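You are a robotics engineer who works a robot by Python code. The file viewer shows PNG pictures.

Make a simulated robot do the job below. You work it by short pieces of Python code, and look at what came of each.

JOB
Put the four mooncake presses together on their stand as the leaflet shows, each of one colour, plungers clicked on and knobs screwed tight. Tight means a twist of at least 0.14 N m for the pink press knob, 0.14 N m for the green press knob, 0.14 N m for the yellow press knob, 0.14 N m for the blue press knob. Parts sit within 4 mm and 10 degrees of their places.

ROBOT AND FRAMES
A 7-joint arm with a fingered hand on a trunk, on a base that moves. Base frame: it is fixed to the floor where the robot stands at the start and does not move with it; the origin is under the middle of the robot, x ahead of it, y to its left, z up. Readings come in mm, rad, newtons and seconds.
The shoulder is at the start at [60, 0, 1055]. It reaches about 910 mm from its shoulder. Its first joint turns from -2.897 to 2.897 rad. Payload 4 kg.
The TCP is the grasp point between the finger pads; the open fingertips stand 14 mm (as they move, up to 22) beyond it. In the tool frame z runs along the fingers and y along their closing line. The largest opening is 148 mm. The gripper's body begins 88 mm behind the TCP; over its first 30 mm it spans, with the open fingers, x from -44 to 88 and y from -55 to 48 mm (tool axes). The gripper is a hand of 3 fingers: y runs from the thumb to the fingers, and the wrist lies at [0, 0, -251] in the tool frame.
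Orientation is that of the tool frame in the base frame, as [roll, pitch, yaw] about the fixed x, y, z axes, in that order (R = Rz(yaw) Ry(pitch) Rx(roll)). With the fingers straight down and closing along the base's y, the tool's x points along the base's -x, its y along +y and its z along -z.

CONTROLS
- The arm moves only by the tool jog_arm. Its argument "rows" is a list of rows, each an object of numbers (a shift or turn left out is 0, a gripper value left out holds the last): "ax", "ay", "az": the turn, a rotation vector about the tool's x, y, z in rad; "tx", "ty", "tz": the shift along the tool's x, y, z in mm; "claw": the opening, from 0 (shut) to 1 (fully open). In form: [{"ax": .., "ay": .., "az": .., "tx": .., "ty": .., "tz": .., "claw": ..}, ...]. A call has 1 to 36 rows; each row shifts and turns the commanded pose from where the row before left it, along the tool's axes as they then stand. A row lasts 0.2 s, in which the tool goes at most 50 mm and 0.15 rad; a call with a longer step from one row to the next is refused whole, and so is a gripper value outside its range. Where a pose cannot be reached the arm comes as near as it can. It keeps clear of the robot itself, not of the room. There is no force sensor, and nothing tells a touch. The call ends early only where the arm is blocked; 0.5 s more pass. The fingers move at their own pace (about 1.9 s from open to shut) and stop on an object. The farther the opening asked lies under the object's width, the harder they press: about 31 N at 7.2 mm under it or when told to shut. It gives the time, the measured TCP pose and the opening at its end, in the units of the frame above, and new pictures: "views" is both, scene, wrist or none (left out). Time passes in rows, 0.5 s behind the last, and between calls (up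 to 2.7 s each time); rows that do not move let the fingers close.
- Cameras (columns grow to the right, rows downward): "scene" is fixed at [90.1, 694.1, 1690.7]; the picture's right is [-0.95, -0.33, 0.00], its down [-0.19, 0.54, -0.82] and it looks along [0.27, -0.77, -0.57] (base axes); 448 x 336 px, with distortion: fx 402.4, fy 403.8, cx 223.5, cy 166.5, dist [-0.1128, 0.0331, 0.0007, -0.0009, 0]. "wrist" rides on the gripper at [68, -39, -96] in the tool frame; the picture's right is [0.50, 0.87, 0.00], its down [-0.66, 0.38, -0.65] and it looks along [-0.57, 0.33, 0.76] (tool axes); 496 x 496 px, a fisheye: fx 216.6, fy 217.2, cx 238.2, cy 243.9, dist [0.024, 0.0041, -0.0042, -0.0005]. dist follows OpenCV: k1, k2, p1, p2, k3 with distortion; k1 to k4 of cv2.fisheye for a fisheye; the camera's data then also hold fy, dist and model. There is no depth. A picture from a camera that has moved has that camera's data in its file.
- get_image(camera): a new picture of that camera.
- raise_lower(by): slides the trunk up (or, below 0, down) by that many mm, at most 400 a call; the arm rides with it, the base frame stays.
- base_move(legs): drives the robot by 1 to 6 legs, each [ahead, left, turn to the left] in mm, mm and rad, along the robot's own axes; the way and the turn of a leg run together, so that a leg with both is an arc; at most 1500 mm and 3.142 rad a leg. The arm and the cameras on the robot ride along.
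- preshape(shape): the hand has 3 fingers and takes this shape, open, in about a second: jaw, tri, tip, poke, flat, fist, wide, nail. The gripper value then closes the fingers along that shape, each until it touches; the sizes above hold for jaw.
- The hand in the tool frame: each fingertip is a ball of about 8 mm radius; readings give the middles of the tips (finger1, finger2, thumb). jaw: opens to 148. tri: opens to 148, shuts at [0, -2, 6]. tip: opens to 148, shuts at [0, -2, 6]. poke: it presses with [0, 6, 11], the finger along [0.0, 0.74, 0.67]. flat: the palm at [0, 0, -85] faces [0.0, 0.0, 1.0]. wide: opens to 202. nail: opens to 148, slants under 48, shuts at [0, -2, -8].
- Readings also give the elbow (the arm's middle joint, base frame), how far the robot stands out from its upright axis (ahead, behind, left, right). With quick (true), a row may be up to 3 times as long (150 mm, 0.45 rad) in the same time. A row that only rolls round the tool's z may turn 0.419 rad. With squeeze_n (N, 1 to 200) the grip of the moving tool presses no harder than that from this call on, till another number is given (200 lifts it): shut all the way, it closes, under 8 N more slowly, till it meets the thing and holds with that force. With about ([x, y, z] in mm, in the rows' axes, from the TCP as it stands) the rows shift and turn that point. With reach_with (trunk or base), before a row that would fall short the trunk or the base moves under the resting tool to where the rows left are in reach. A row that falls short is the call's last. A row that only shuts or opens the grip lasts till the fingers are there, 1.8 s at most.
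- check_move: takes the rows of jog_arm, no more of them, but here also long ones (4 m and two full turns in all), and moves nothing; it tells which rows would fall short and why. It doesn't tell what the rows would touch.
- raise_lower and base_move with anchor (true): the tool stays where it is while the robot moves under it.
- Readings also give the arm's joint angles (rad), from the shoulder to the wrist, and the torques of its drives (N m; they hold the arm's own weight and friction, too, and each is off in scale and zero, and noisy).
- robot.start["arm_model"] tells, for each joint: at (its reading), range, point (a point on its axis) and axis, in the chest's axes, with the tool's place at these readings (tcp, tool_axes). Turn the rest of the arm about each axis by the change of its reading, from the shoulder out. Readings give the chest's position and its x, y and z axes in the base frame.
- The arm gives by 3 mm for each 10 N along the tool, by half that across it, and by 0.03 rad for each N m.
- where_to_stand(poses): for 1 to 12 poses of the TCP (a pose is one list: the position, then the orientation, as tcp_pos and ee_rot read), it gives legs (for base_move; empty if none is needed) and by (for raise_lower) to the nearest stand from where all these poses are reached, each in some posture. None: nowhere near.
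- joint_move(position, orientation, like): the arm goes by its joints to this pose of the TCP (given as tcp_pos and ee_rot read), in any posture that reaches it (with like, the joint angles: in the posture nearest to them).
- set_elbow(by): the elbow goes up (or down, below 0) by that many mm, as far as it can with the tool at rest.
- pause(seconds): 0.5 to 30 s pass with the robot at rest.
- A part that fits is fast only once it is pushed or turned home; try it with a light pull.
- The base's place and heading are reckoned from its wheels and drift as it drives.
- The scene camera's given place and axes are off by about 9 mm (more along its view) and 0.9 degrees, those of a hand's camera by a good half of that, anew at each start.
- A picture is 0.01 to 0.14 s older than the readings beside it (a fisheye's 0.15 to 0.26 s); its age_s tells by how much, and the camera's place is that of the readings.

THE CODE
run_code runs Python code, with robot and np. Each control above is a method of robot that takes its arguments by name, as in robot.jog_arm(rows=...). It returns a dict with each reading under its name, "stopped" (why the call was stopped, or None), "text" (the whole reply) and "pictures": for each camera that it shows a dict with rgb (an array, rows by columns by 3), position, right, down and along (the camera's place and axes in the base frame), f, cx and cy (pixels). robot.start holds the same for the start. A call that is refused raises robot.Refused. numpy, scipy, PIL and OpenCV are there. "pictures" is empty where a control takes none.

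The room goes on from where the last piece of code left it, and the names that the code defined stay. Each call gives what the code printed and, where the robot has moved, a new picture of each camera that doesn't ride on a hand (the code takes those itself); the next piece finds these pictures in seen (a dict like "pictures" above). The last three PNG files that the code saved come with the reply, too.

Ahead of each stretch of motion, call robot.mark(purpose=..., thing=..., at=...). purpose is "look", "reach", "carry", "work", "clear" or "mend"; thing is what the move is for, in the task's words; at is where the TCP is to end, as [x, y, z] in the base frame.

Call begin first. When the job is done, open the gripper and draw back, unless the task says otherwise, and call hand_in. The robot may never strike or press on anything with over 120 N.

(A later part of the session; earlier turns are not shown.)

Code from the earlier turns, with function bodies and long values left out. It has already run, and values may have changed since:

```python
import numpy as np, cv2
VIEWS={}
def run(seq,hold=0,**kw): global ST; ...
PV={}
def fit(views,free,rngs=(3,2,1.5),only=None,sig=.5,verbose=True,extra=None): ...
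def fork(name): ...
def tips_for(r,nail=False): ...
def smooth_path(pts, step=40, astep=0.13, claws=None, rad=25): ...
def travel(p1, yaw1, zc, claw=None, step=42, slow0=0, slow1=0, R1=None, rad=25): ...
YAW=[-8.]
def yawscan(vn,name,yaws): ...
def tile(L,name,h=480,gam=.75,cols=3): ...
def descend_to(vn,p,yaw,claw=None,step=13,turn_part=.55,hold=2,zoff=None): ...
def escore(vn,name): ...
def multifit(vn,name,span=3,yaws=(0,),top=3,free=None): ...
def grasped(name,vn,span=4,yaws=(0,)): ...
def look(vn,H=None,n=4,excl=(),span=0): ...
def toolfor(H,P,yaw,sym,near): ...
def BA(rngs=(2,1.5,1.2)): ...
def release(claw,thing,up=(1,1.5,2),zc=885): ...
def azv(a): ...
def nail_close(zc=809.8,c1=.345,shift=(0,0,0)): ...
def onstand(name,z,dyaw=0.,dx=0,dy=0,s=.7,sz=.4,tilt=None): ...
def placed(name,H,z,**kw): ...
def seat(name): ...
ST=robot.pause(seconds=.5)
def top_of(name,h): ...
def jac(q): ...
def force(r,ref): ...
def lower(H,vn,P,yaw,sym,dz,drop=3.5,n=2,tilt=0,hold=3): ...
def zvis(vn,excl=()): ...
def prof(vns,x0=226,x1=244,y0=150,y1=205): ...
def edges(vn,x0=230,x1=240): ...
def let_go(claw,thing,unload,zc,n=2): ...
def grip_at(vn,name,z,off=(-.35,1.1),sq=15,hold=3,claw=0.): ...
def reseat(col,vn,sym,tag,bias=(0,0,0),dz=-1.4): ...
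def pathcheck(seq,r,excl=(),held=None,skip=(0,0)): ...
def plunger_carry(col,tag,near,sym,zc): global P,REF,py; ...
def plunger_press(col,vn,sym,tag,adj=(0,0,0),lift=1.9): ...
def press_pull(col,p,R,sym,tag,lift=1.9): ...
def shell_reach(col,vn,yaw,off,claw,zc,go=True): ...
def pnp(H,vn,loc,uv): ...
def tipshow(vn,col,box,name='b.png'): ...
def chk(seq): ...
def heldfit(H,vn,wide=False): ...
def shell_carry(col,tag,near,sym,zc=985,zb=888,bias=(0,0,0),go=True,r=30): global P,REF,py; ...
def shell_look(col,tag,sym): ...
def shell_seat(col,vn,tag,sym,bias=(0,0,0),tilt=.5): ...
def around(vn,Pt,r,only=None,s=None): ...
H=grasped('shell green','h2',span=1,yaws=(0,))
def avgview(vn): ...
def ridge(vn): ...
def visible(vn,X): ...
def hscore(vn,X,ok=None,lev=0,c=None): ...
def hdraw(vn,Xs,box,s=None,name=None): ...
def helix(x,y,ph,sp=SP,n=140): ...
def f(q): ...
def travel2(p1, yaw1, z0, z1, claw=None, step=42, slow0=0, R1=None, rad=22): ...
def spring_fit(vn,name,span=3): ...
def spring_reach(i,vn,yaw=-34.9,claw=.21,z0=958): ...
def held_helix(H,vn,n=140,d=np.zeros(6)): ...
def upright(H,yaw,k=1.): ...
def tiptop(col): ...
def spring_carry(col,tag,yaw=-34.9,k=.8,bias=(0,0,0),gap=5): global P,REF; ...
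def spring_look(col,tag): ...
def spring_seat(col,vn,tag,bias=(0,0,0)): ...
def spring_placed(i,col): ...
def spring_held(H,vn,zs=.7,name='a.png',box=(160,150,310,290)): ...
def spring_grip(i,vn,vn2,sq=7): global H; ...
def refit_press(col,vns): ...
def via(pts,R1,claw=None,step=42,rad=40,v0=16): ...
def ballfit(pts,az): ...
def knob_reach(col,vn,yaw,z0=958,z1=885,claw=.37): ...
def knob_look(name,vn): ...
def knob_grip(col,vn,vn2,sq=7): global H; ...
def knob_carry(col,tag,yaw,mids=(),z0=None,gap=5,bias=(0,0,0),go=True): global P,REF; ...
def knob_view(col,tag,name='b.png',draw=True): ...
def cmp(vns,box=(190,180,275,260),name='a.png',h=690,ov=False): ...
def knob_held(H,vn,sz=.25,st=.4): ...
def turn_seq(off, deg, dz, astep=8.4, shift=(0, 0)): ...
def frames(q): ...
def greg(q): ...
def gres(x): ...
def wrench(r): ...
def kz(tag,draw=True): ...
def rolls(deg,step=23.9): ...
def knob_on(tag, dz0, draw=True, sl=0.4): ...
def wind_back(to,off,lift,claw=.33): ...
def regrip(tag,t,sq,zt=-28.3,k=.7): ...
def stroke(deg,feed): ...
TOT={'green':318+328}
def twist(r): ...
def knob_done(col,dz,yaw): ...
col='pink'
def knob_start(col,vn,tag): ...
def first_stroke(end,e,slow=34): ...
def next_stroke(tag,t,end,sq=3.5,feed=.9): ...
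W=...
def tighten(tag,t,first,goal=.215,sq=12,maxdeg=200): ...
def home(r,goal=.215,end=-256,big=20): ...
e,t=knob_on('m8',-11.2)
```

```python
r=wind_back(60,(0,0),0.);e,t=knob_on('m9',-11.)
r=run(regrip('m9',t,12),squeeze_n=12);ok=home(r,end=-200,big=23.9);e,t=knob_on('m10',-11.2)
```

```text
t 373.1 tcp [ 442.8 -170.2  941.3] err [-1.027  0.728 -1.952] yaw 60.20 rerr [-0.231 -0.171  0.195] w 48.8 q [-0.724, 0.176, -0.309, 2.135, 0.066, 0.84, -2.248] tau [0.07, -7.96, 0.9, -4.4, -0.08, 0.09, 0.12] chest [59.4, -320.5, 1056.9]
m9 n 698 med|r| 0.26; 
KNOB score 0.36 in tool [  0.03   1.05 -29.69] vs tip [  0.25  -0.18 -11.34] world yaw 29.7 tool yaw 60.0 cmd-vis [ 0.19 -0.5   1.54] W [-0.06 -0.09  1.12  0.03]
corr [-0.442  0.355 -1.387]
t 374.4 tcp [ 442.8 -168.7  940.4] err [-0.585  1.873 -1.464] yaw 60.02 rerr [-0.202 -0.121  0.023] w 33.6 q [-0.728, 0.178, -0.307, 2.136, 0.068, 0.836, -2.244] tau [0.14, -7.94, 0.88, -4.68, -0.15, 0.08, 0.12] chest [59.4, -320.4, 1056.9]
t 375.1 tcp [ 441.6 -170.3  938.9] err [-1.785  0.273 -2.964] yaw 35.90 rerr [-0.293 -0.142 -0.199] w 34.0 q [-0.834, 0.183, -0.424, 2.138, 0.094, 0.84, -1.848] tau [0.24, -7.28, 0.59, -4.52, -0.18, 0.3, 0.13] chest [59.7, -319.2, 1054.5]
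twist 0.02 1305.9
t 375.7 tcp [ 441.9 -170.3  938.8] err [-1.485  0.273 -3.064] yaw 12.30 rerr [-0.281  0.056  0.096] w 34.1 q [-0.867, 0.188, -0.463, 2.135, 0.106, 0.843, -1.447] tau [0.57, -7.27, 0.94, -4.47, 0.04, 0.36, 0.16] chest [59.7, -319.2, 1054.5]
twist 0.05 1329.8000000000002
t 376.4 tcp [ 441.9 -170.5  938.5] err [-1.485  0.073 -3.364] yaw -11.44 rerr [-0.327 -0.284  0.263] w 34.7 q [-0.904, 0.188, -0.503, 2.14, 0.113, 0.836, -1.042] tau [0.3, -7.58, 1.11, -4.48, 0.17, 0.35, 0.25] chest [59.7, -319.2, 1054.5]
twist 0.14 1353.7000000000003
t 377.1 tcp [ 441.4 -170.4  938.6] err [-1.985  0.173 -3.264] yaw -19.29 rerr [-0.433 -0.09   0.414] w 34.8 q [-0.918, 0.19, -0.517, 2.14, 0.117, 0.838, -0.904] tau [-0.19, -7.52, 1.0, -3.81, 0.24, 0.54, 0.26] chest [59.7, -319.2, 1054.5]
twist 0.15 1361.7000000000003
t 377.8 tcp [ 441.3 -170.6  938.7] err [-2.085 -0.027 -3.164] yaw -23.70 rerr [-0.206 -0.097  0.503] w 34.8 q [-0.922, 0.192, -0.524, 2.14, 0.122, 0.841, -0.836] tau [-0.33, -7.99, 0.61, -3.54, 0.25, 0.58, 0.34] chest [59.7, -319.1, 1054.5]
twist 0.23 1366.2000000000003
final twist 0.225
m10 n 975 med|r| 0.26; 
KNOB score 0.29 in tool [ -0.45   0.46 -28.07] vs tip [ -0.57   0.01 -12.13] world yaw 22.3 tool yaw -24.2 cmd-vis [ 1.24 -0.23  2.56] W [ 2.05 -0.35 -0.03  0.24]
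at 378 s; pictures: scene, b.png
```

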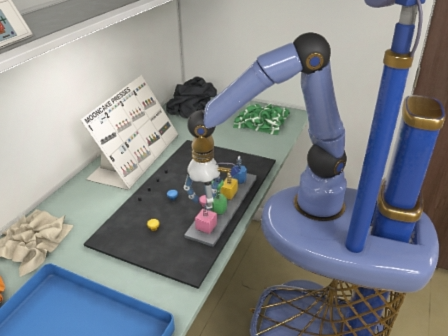

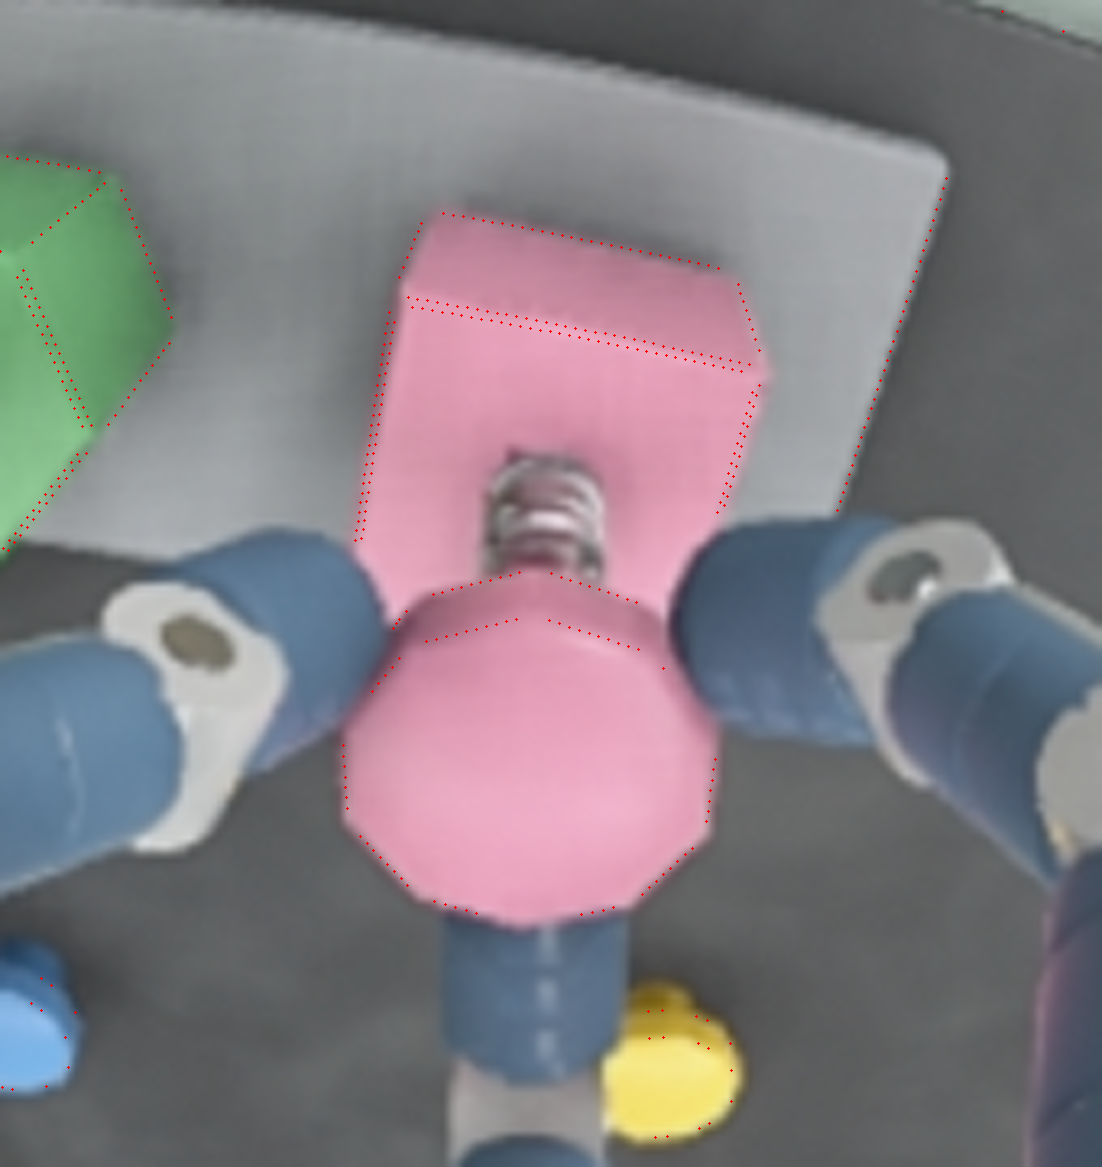

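```python
r=run(rolls(-3.5));print('twist %.2f'%twist(r))
let_go(.34,'pink knob',0,968,n=1)
e,t=knob_on('m11',-11.6)
knob_done('pink',-11.5,PV[H+'.yaw']+YAW[0])
old=fork('shell pink');VIEWS['m11']['objs']=['shell pink' if o==old else o for o in VIEWS['m11']['objs']];fit(['m11'],['shell pink.x','shell pink.y','shell pink.yaw'],only=['shell pink']);seat('shell pink')
knob_reach('yellow','o1',10,z0=970,z1=885)
```

```text
t 378.9 tcp [ 441.8 -169.7  940. ] err [-1.585  0.873 -1.864] yaw -27.08 rerr [-0.365 -0.133  0.622] w 34.8 q [-0.929, 0.19, -0.529, 2.142, 0.12, 0.841, -0.775] tau [0.15, -8.05, 0.64, -3.94, 0.23, 0.59, 0.31] chest [59.8, -319.1, 1054.4]
twist 0.20
t 380.1 tcp [ 441.8 -169.6  939.7] err [-1.585  0.973 -2.164] yaw -27.59 rerr [-0.187 -0.161  0.107] w 49.9 q [-0.929, 0.192, -0.531, 2.14, 0.124, 0.841, -0.77] tau [0.02, -7.69, 0.73, -4.75, -0.11, 0.13, 0.12] chest [59.6, -319.1, 1054.5]
m11 n 991 med|r| 0.28; 
KNOB score 0.33 in tool [  0.27   1.02 -27.46] vs tip [  0.06   0.07 -11.54] world yaw 19.1 tool yaw -27.7 cmd-vis [ 1.53 -0.14  2.59] W [-0.11 -0.1   0.09  0.02]
m11 n 241 med|r| 0.33; 
shell pink on post: dx 0.21 dy 0.30 z-post -24.75 yaw -1.77 sd [np.float64(0.11), np.float64(0.15), 0, np.float64(0.41)]
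min clearance (40.7, 'knob pink', 3) of 9
[ 605.39  -127.185  835.869] [(10.3, 'knob yellow'), (57.4, 'stand')]
t 382.6 tcp [ 602.4 -124.8  835.3] err [-2.99   2.385 -0.869] yaw 10.12 rerr [-0.229 -0.215  0.118] w 54.9 q [-0.613, 0.782, -0.33, 1.548, 0.298, 0.859, -1.574] tau [-0.01, -16.09, -0.63, -4.26, -0.17, 0.13, 0.14] chest [59.7, -319.1, 1054.4]
o1 n 124 med|r| 0.06; 
scores [0.29, 0.3, 0.35] knob yellow.x=604.72(0.06) knob yellow.y=-126.49(0.07) knob yellow.yaw=11.50(0.91) knob yellow.z=0.00(0.00)
knob in tool [  0.861  -0.601 -27.724]
at 383 s; pictures: scene, b.png, a.png
```

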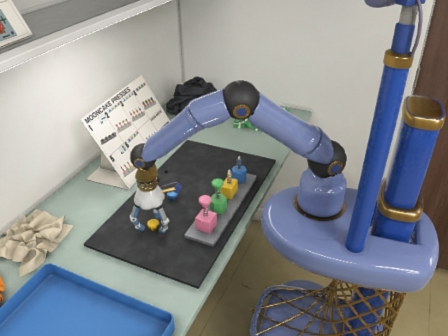

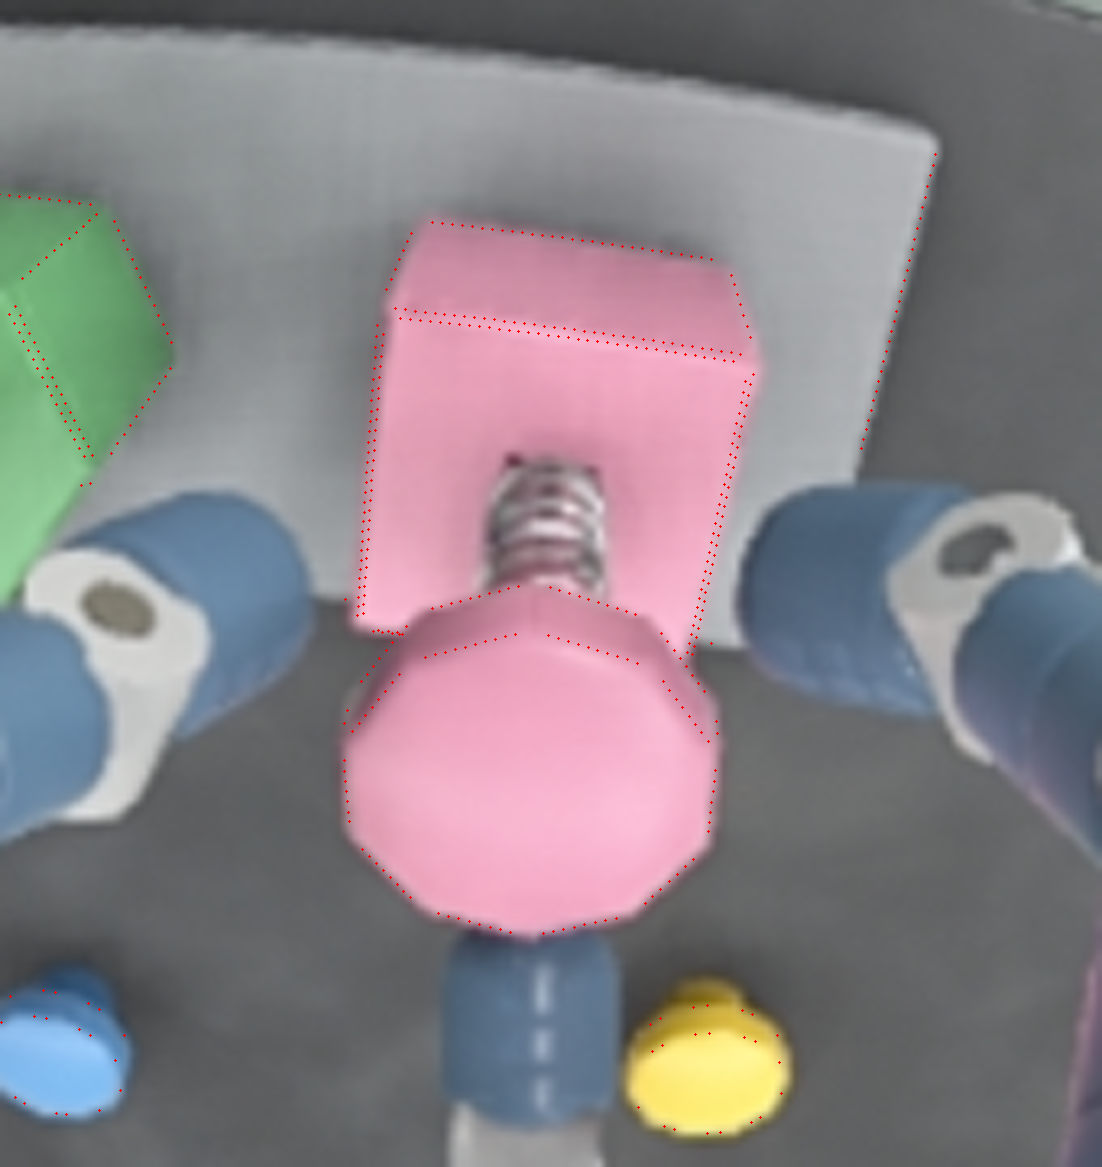

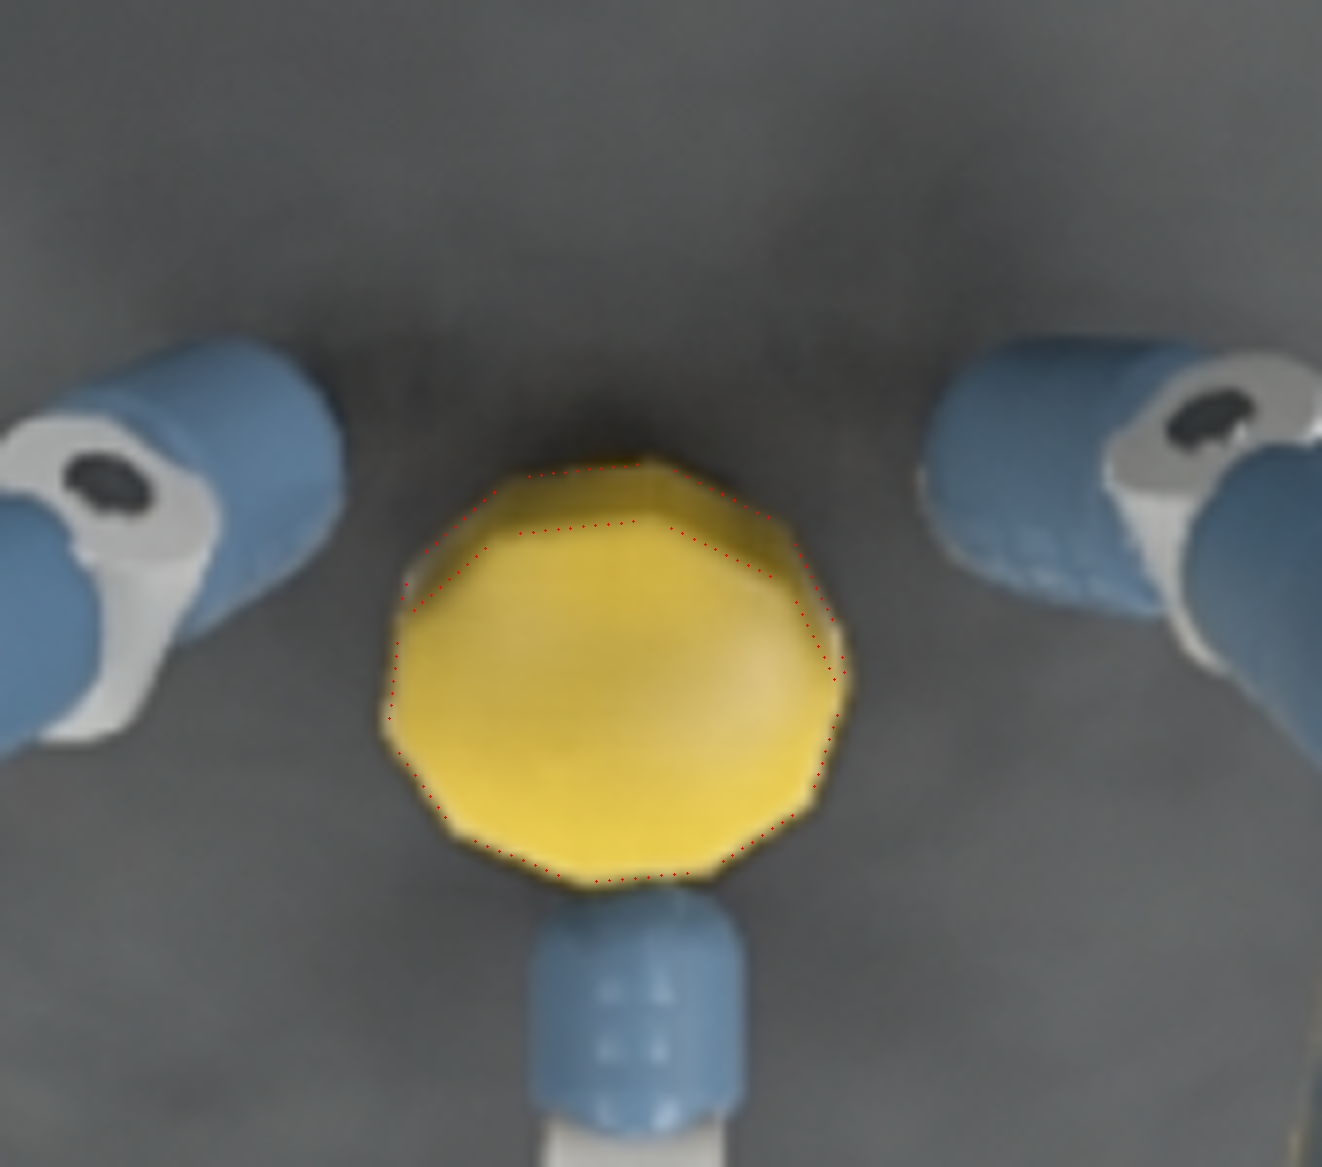

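```python
col='yellow'
knob_grip('yellow','o1','o2')
if 30<ST['grip_width']<40: e=knob_carry('yellow','o3',52,mids=[[520,-300,962]],bias=(-1.5,1,-.5))
```

```text
corr [ 1.256 -1.037  0.983]
t 384.5 tcp [ 605.7 -127.3  836.1] err [-0.946  0.922 -1.052] yaw 10.12 rerr [-0.229 -0.215  0.118] w 33.9 q [-0.609, 0.782, -0.33, 1.543, 0.298, 0.862, -1.578] tau [0.0, -15.56, -0.53, -4.43, -0.12, 0.14, 0.09] chest [59.7, -319.1, 1054.4]
[[21.7, 13.2, 5.6], [-20.5, 11.5, 5.6], [0.2, -25.2, 5.6]]
o2 n 128 med|r| 0.09; 
scores [0.27, 0.27, 0.27] knob yellow.x=604.15(0.06) knob yellow.y=-127.84(0.07) knob yellow.yaw=9.57(1.02) knob yellow.z=0.00(0.00)
H knob yellow.x=-1.69(0.00) H knob yellow.y=0.10(0.00) H knob yellow.yaw=-0.60(0.00) H knob yellow.z=-28.45(0.00) H knob yellow.rx=0.00(0.00) H knob yellow.ry=0.00(0.00)
scores [0.24, 0.24, 0.24] H knob yellow.x=-1.56(0.20) H knob yellow.y=0.05(0.15) H knob yellow.yaw=-0.36(0.98) H knob yellow.z=-28.39(0.20) H knob yellow.rx=0.09(0.33) H knob yellow.ry=-0.27(0.30)
min clearance (16.5, 'held-plunger yellow', 10) of 12
t 387.6 tcp [ 427.2 -346.6  957.4] err [-2.323  1.6    0.347] yaw 52.00 rerr [-0.202  0.114  0.001] w 34.5 q [-0.283, 0.016, -0.363, 2.267, 0.005, 0.862, -2.566] tau [-0.13, -5.37, 1.4, -4.94, -0.14, 0.16, 0.13] chest [59.6, -319.2, 1054.6]
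[5.585, -0.349]
o3 n 719 med|r| 0.27; 
scores [0.26, 0.27, 0.27] H knob yellow.x=-1.52(0.21) H knob yellow.y=-0.14(0.16) H knob yellow.yaw=0.88(1.11) H knob yellow.z=-28.38(0.21) H knob yellow.rx=-0.10(0.34) H knob yellow.ry=0.28(0.30)
part-target [-0.307  0.216  5.501] yaw err -0.00 tilt [-0.489  0.07 ]
at 388 s; pictures: scene, a.png, b.png
```

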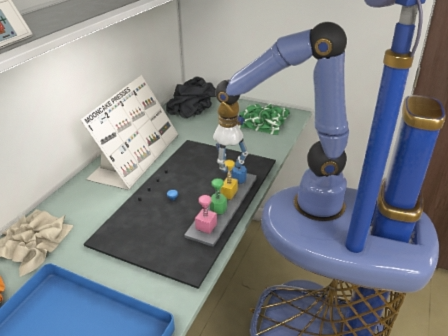

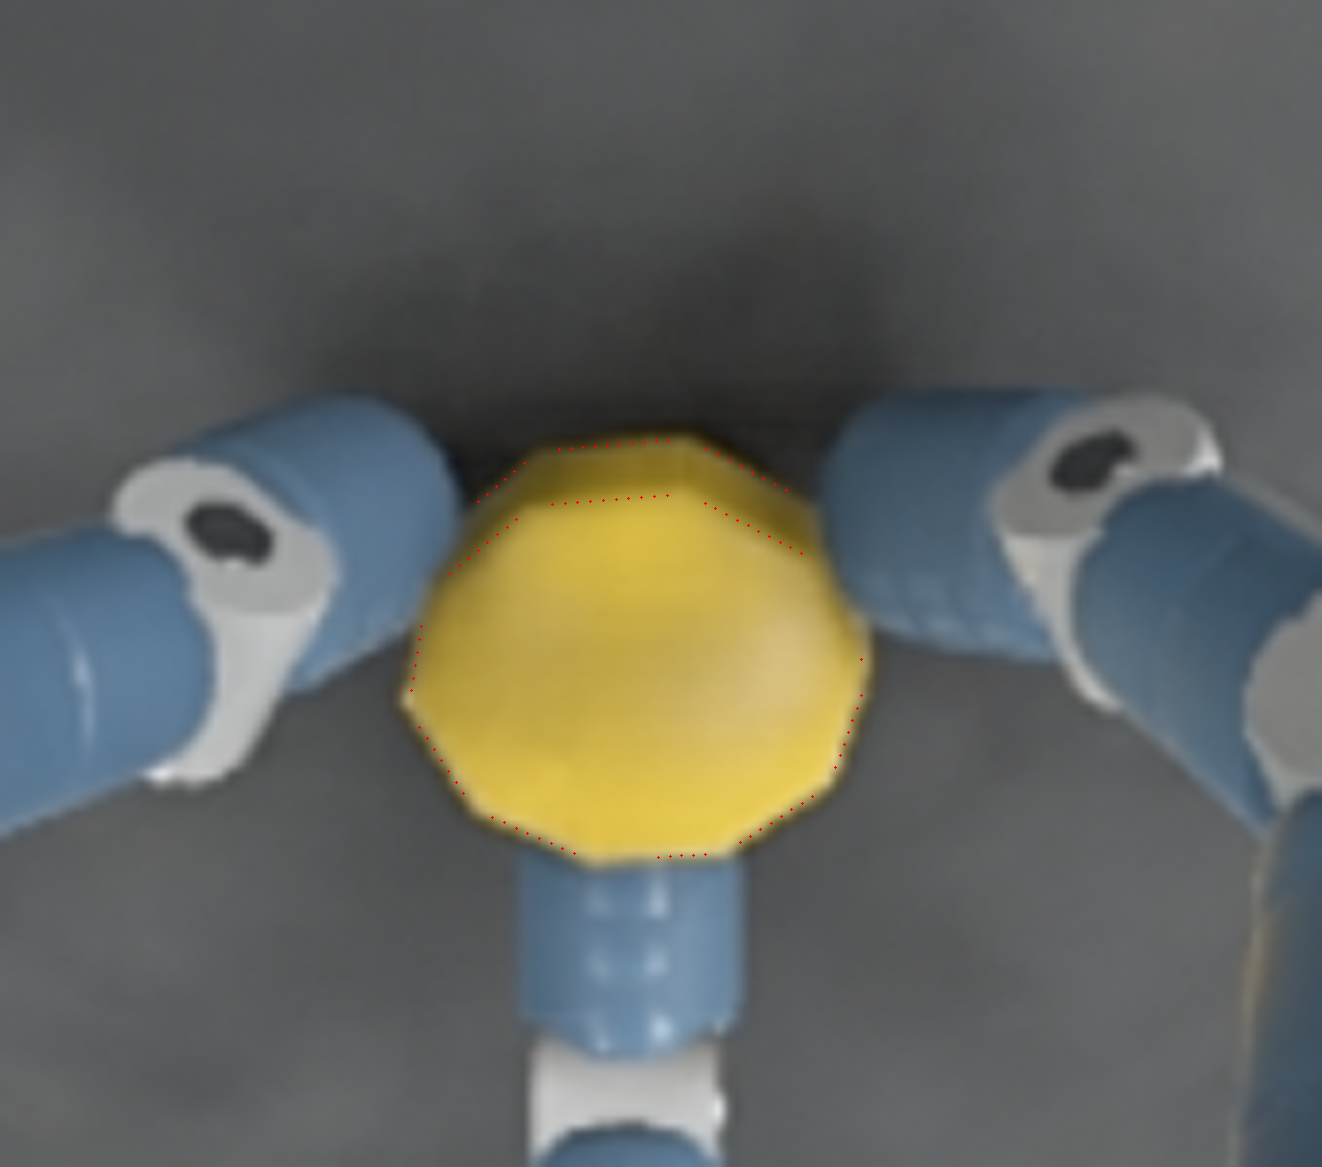

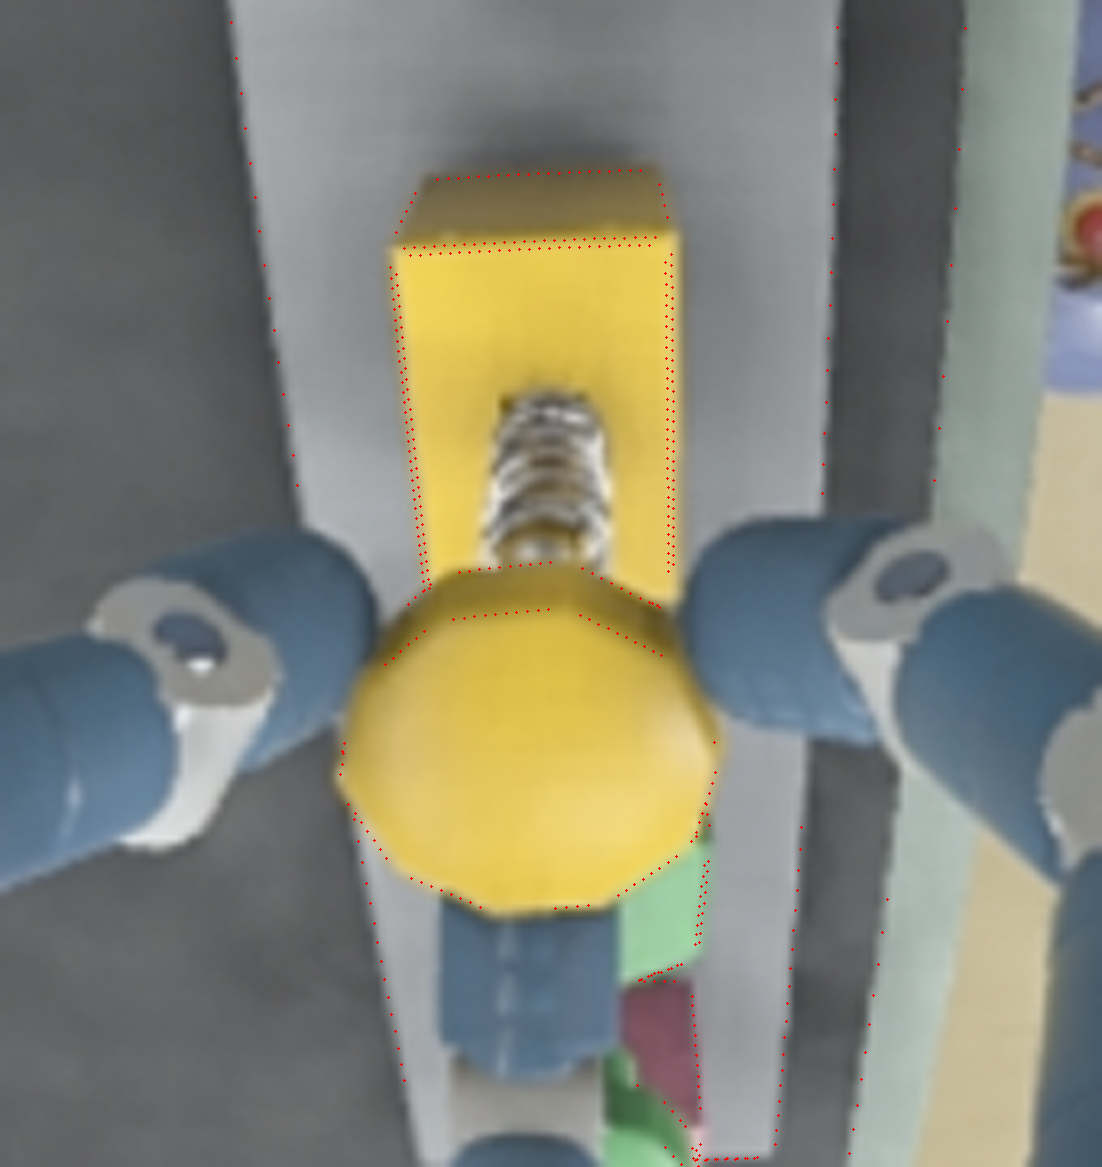

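```python
ok=knob_start('yellow','o3','o4')
```

```text
part-target [-0.307  0.216  5.501] yaw err -0.00 tilt [-0.489  0.07 ]
t 388.7 tcp [ 426.  -348.2  948.7] err [-3.83   0.215 -0.352] yaw 51.83 rerr [-0.114  0.133 -0.171] w 34.5 q [-0.278, 0.033, -0.365, 2.283, 0.014, 0.829, -2.576] tau [0.03, -6.5, 1.23, -4.89, -0.16, 0.07, 0.13] chest [59.6, -319.2, 1054.6]
W [-0.08  0.18 -1.06  0.03]
o4a n 748 med|r| 0.30; 
scores [0.22, 0.23, 0.23] H knob yellow.x=-1.57(0.21) H knob yellow.y=-0.06(0.16) H knob yellow.yaw=1.26(1.09) H knob yellow.z=-28.41(0.21) H knob yellow.rx=-0.13(0.34) H knob yellow.ry=0.22(0.30)
part-target [-0.934 -0.694 -4.151] yaw err -0.00 tilt [-0.431  0.048]
part-target [-0.56  -0.416 -4.151] yaw err -0.00 tilt [-0.431  0.048]
t 389.6 tcp [ 428.6 -346.6  945.5] err [-1.791  1.399  0.898] yaw 52.06 rerr [-0.202  0.114  0.059] w 34.5 q [-0.278, 0.044, -0.363, 2.285, 0.017, 0.819, -2.58] tau [-0.08, -5.48, 1.09, -3.97, -0.11, -0.05, 0.1] chest [59.4, -319.2, 1054.6]
W [-0.58  0.03  3.05  0.  ]
o4b n 775 med|r| 0.33; 
scores [0.24, 0.24, 0.24] H knob yellow.x=-1.19(0.20) H knob yellow.y=0.30(0.16) H knob yellow.yaw=0.39(1.07) H knob yellow.z=-28.38(0.20) H knob yellow.rx=-0.04(0.34) H knob yellow.ry=0.25(0.30)
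part-target [ 0.527  0.402 -7.092] yaw err -0.00 tilt [-0.46   0.035]
at 390 s; pictures: scene, b.png
```

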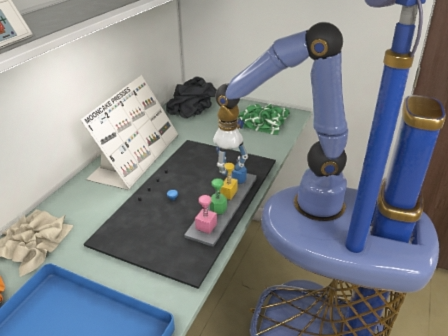

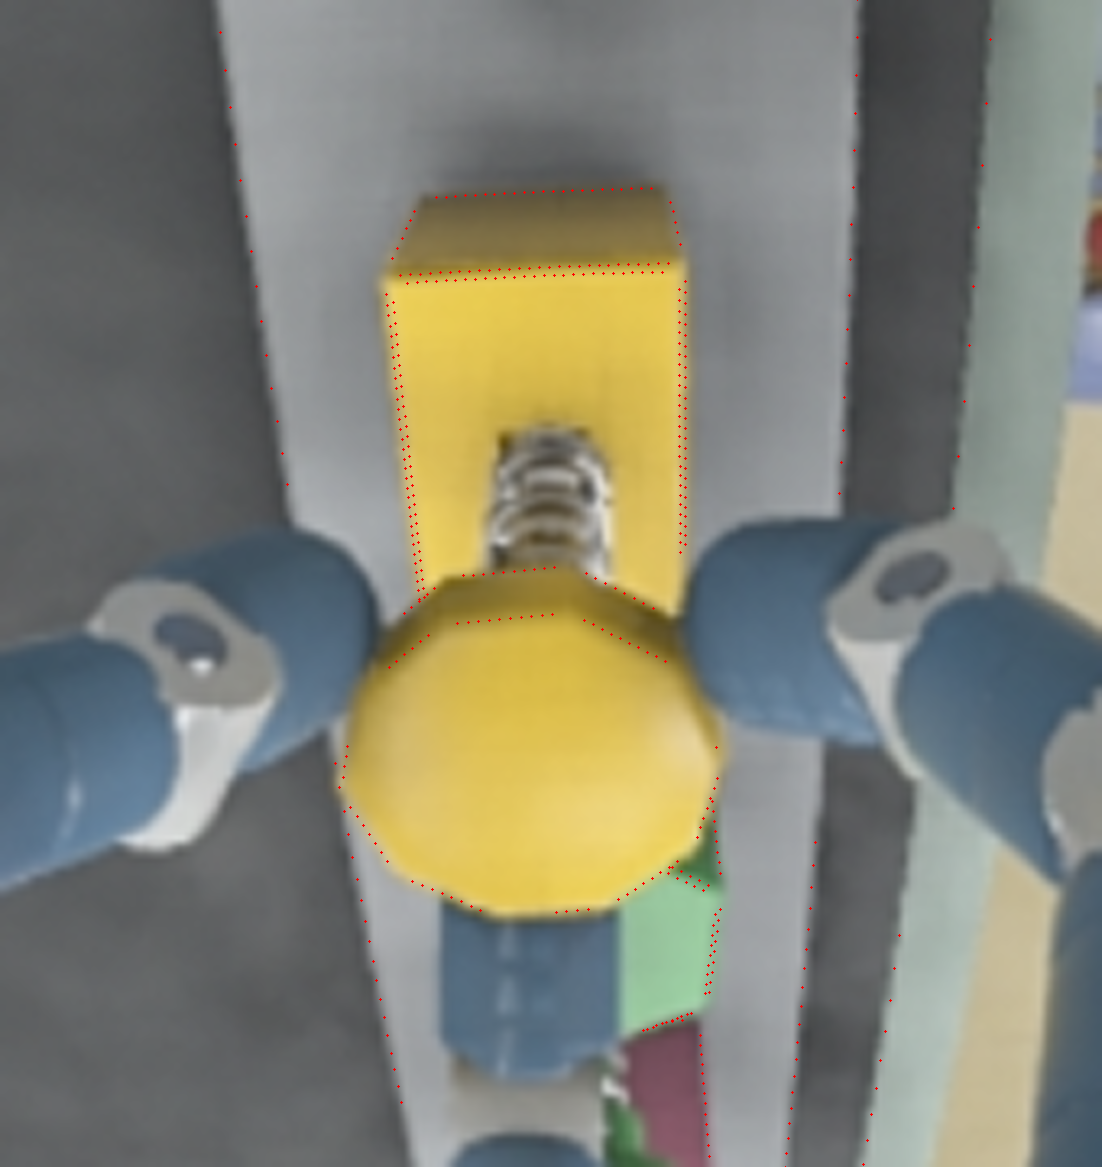

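```python
r=first_stroke(-250,np.array([.53,.4,0]));print(ST["joints allow a turn about the tool's z of"])
r=wind_back(60,(-1.1,0),.6);e,t=knob_on('o5',-8.1)
```

```text
t 397.2 tcp [ 425.8 -345.8  945.2] err [-3.198  2.122  1.698] yaw 109.93 rerr [-0.516 -0.09  -0.073] w 34.5 q [-0.363, 0.04, -0.447, 2.29, 0.014, 0.815, 2.697] tau [-0.23, -5.87, 1.33, -4.59, -0.21, -0.1, 0.16] chest [59.5, -319.1, 1054.6]
W [-0.68  0.29  0.94  0.04]
[0.349, -5.585]
t 401.8 tcp [ 427.8 -348.2  943.9] err [-1.574  0.756 -0.202] yaw 60.19 rerr [ 0.116 -0.028  0.195] w 48.3 q [-0.133, 0.038, -0.22, 2.29, 0.014, 0.813, -2.721] tau [0.08, -6.59, 1.1, -4.5, -0.15, 0.06, 0.14] chest [59.7, -319.2, 1054.6]
o5 n 766 med|r| 0.27; 
KNOB score 0.32 in tool [ -1.04   0.75 -28.59] vs tip [ 0.04  0.27 -7.77] world yaw 2.9 tool yaw 60.0 cmd-vis [ 1.15 -1.36  0.12] W [-0.05  0.3  -0.03  0.04]
at 402 s; pictures: scene, b.png
```

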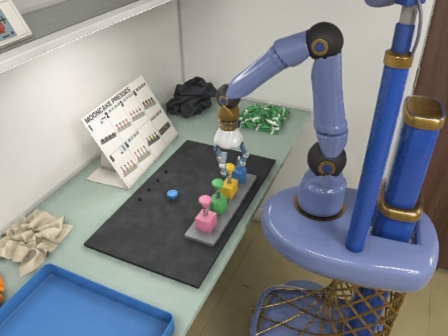

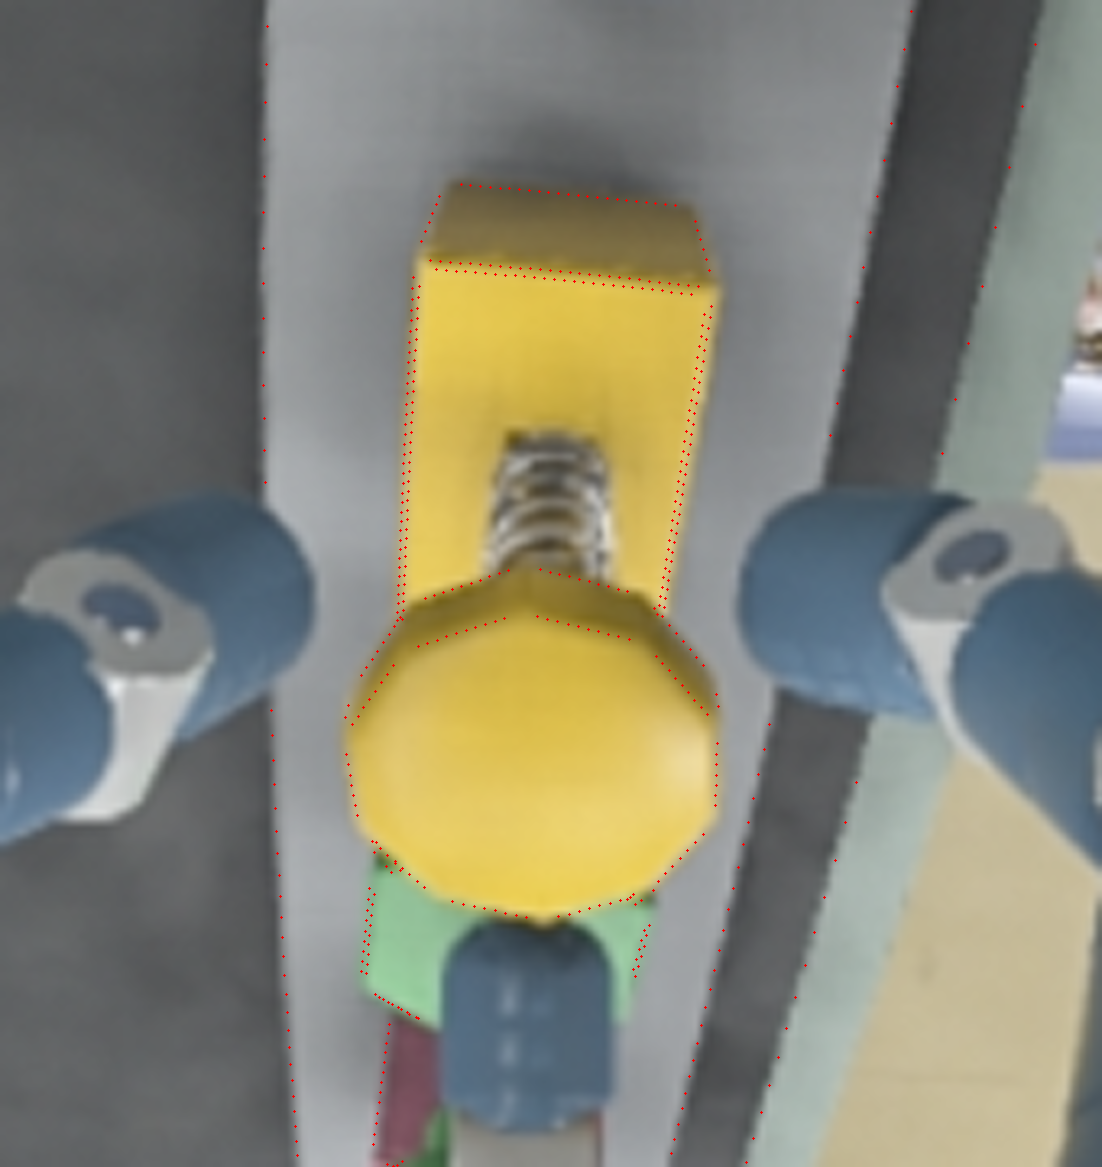

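```python
W=next_stroke('o5',t,-255)
if W[3]<.09:
    r=wind_back(63,(0,0),0.);e,t=knob_on('o6',-8.9)
    if -10.<e[2]<-8.2:
        W=next_stroke('o6',t,-255)
        r=wind_back(63,(0,0),0.);e,t=knob_on('o7',-10.)
```

```text
corr [-0.631 -0.396  0.   ]
t 403.1 tcp [ 426.4 -346.6  943. ] err [-2.344  2.752 -1.102] yaw 60.02 rerr [0.095 0.05  0.023] w 33.8 q [-0.133, 0.037, -0.22, 2.293, 0.014, 0.812, -2.719] tau [0.19, -6.03, 1.13, -4.37, -0.09, 0.03, 0.09] chest [59.6, -319.2, 1054.6]
t 406.6 tcp [ 426.8 -347.5  942.8] err [-1.944  1.852 -0.402] yaw 104.83 rerr [-0.032 -0.103 -0.172] w 32.8 q [-0.229, 0.038, -0.318, 2.295, 0.016, 0.808, 2.779] tau [0.03, -6.14, 1.39, -4.55, -0.18, 0.04, 0.09] chest [59.6, -319.1, 1054.6]
W [-0.15  0.19  0.43 -0.02] {'green': 1101, 'pink': 1366.2000000000003, 'yellow': 617} [[22.1, 11.6, 5.4], [-20.3, 12.5, 6.7], [0.8, -24.9, 5.5]]
t 411.1 tcp [ 427.4 -347.9  943.7] err [-1.344  1.452  0.498] yaw 62.77 rerr [-0.034  0.184 -0.227] w 46.4 q [-0.04, 0.04, -0.127, 2.29, 0.007, 0.813, -2.763] tau [-0.16, -6.83, 1.24, -4.31, -0.15, 0.06, 0.13] chest [59.7, -319.2, 1054.6]
o6 n 778 med|r| 0.27; 
KNOB score 0.31 in tool [  0.07   0.97 -29.  ] vs tip [ 0.04  0.11 -9.03] world yaw 13.3 tool yaw 63.0 cmd-vis [ 0.78 -0.57  0.08] W [-0.03  0.07  0.08  0.02]
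corr [-0.391  0.339  0.   ]
t 412.4 tcp [ 425.4 -348.8  944.3] err [-2.953  0.213  1.098] yaw 62.49 rerr [ 0.042  0.081 -0.514] w 31.3 q [-0.038, 0.038, -0.127, 2.292, 0.007, 0.813, -2.759] tau [0.22, -6.83, 0.97, -4.57, -0.15, 0.1, 0.06] chest [59.7, -319.2, 1054.6]
t 415.9 tcp [ 426.3 -348.6  941.2] err [-2.053  0.413 -1.102] yaw 104.77 rerr [ 0.134 -0.059 -0.229] w 32.8 q [-0.157, 0.04, -0.251, 2.297, 0.017, 0.806, 2.773] tau [0.06, -6.73, 1.16, -4.32, -0.21, 0.14, 0.11] chest [59.6, -319.2, 1054.6]
W [ 0.36  0.44 -0.45  0.01] {'green': 1101, 'pink': 1366.2000000000003, 'yellow': 935} [[22.5, 11.8, 5.8], [-22.5, 12.8, 6.3], [0.1, -24.0, 5.8]]
t 420.4 tcp [ 426.4 -348.1  941.6] err [-1.953  0.913 -0.702] yaw 63.17 rerr [ 0.118 -0.022  0.174] w 46.6 q [0.017, 0.038, -0.07, 2.295, 0.005, 0.808, -2.768] tau [-0.05, -6.86, 1.15, -4.36, -0.12, 0.03, 0.12] chest [59.5, -319.2, 1054.6]
o7 n 761 med|r| 0.25; 
KNOB score 0.34 in tool [  0.15   0.3  -29.18] vs tip [  0.12   0.14 -10.36] world yaw 20.4 tool yaw 63.0 cmd-vis [ 0.96 -0.48  0.33] W [-0.14  0.09  0.03  0.02]
at 420 s; pictures: scene, b.png
```

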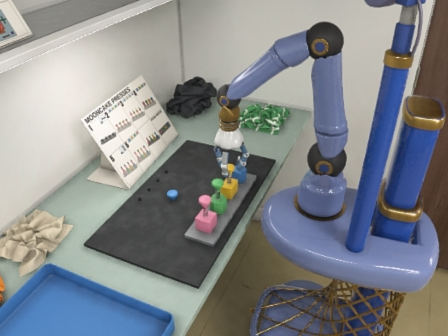

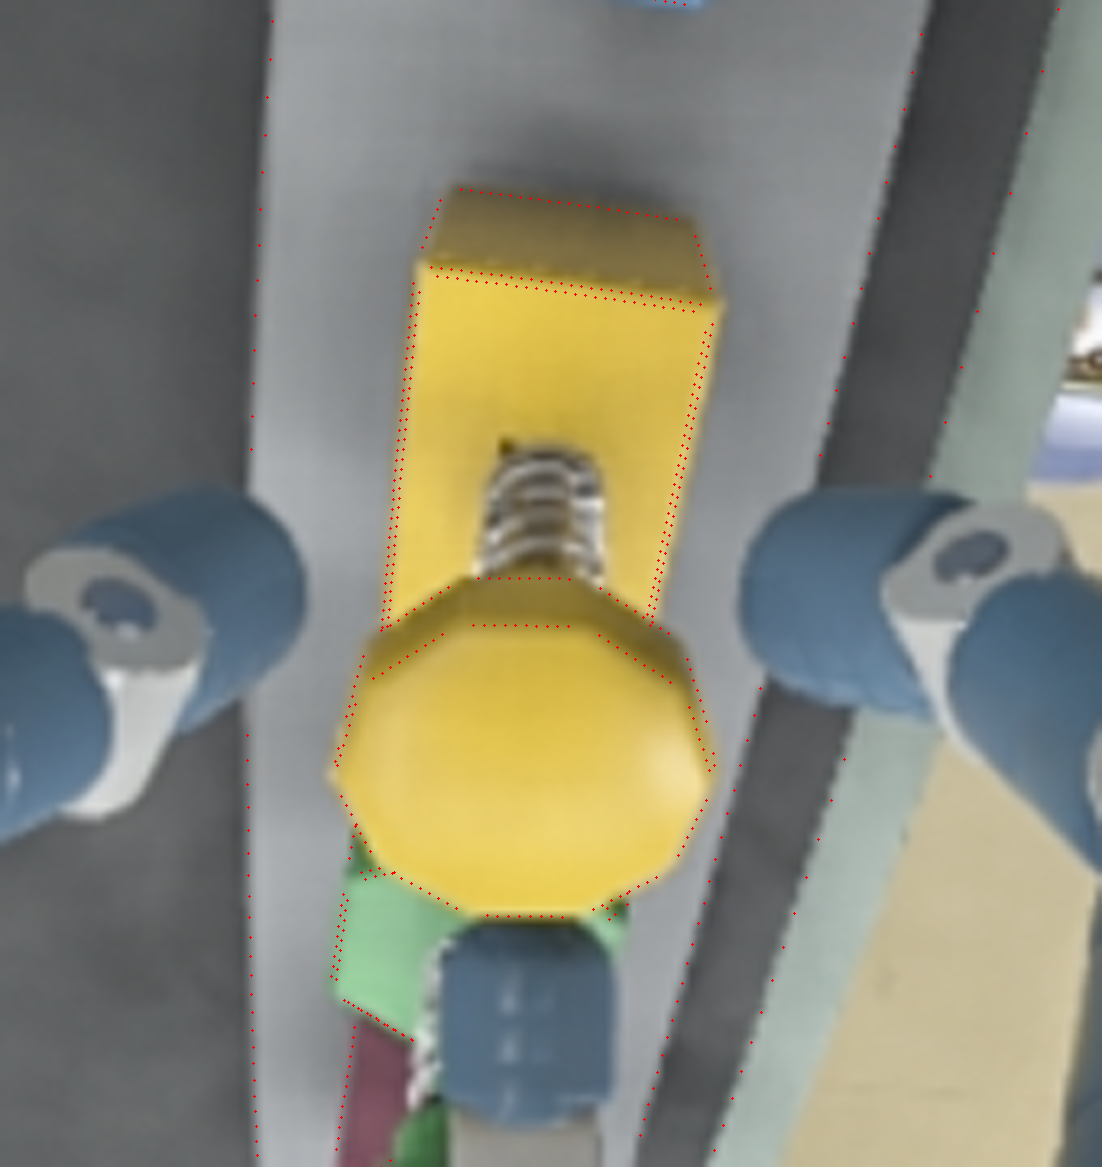

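```python
r=run(regrip('o7',t,12),squeeze_n=12);r=run(stroke(-70,.6));TOT[col]+=70;print('twist %.2f'%twist(r))
ok=home(r,goal=.225,end=-258,big=30);e,t=knob_on('o8',-11.2)
```

```text
corr [ 0.     0.    -0.877]
t 421.7 tcp [ 426.8 -347.5  940.5] err [-1.553  1.513 -0.926] yaw 62.94 rerr [ 0.118 -0.022 -0.055] w 33.3 q [0.017, 0.042, -0.07, 2.297, 0.005, 0.803, -2.765] tau [0.01, -6.42, 1.27, -4.47, -0.13, 0.05, 0.09] chest [59.7, -319.2, 1054.6]
t 423.2 tcp [ 426.2 -348.5  940.6] err [-2.153  0.513 -0.226] yaw -7.31 rerr [-0.183 -0.266 -0.311] w 33.9 q [-0.014, 0.038, -0.098, 2.304, 0.002, 0.794, -1.532] tau [0.15, -6.08, 1.18, -4.34, -0.02, 0.29, 0.09] chest [59.6, -319.2, 1054.6]
twist -0.02
t 424.1 tcp [ 426.4 -348.6  940.5] err [-1.953  0.413 -0.326] yaw -37.45 rerr [ 0.038 -0.101 -0.448] w 34.0 q [-0.023, 0.042, -0.112, 2.3, 0.009, 0.798, -1.016] tau [-0.01, -6.04, 1.18, -4.7, 0.06, 0.19, 0.12] chest [59.7, -319.3, 1054.6]
twist 0.01 1035
t 425.0 tcp [ 426.2 -347.8  940.3] err [-2.153  1.213 -0.526] yaw -67.18 rerr [ 0.036 -0.084 -0.185] w 33.9 q [-0.037, 0.04, -0.124, 2.299, 0.005, 0.801, -0.492] tau [0.32, -6.79, 1.09, -4.99, 0.0, 0.17, 0.11] chest [59.7, -319.2, 1054.6]
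twist 0.00 1065
t 425.9 tcp [ 426.4 -347.8  940.1] err [-1.953  1.213 -0.726] yaw -97.15 rerr [-0.288  0.002 -0.15 ] w 34.2 q [-0.052, 0.044, -0.136, 2.297, 0.002, 0.801, 0.035] tau [0.08, -6.34, 1.14, -4.4, 0.02, 0.16, 0.08] chest [59.6, -319.2, 1054.6]
twist -0.03 1095
t 426.8 tcp [ 426.3 -347.3  940.3] err [-2.053  1.713 -0.526] yaw -127.23 rerr [-0.067 -0.279 -0.231] w 33.2 q [-0.065, 0.038, -0.15, 2.3, 0.005, 0.796, 0.557] tau [0.33, -7.16, 1.05, -5.24, 0.02, 0.14, 0.08] chest [59.5, -319.2, 1054.6]
twist -0.03 1125
t 427.7 tcp [ 427.1 -347.1  941.4] err [-1.253  1.913  0.574] yaw -156.97 rerr [-0.137 -0.058  0.033] w 33.7 q [-0.079, 0.044, -0.162, 2.297, 0.003, 0.799, 1.079] tau [0.31, -7.24, 0.93, -5.35, -0.08, 0.11, 0.08] chest [59.7, -319.2, 1054.6]
twist -0.03 1155
t 428.6 tcp [ 426.8 -347.9  940.2] err [-1.553  1.113 -0.626] yaw 172.95 rerr [-0.275 -0.082 -0.048] w 33.7 q [-0.091, 0.044, -0.178, 2.297, 0.005, 0.803, 1.6] tau [-0.05, -7.14, 1.28, -4.6, -0.17, 0.09, 0.1] chest [59.6, -319.2, 1054.6]
twist -0.01 1185
t 429.5 tcp [ 427.1 -347.4  940.2] err [-1.253  1.613 -0.626] yaw 142.87 rerr [-0.084  0.135 -0.128] w 33.1 q [-0.105, 0.045, -0.192, 2.295, 0.009, 0.805, 2.122] tau [-0.19, -6.52, 1.25, -5.03, -0.11, 0.02, 0.12] chest [59.7, -319.2, 1054.6]
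twist 0.01 1215
t 430.4 tcp [ 427.2 -348.5  939.6] err [-1.153  0.513 -1.226] yaw 112.73 rerr [ 0.013 -0.031 -0.265] w 33.5 q [-0.119, 0.045, -0.209, 2.297, 0.014, 0.801, 2.641] tau [0.25, -7.07, 1.18, -4.51, -0.04, 0.0, 0.1] chest [59.9, -319.1, 1054.6]
twist -0.01 1245
range used up
o8 n 639 med|r| 0.26; 
KNOB score 0.37 in tool [  0.06   0.09 -27.28] vs tip [  0.44   0.2  -10.01] world yaw 0.2 tool yaw -247.0 cmd-vis [ 0.88 -0.8   0.39] W [-0.22 -0.01 -0.62  0.01]
at 430 s; pictures: scene, b.png
```

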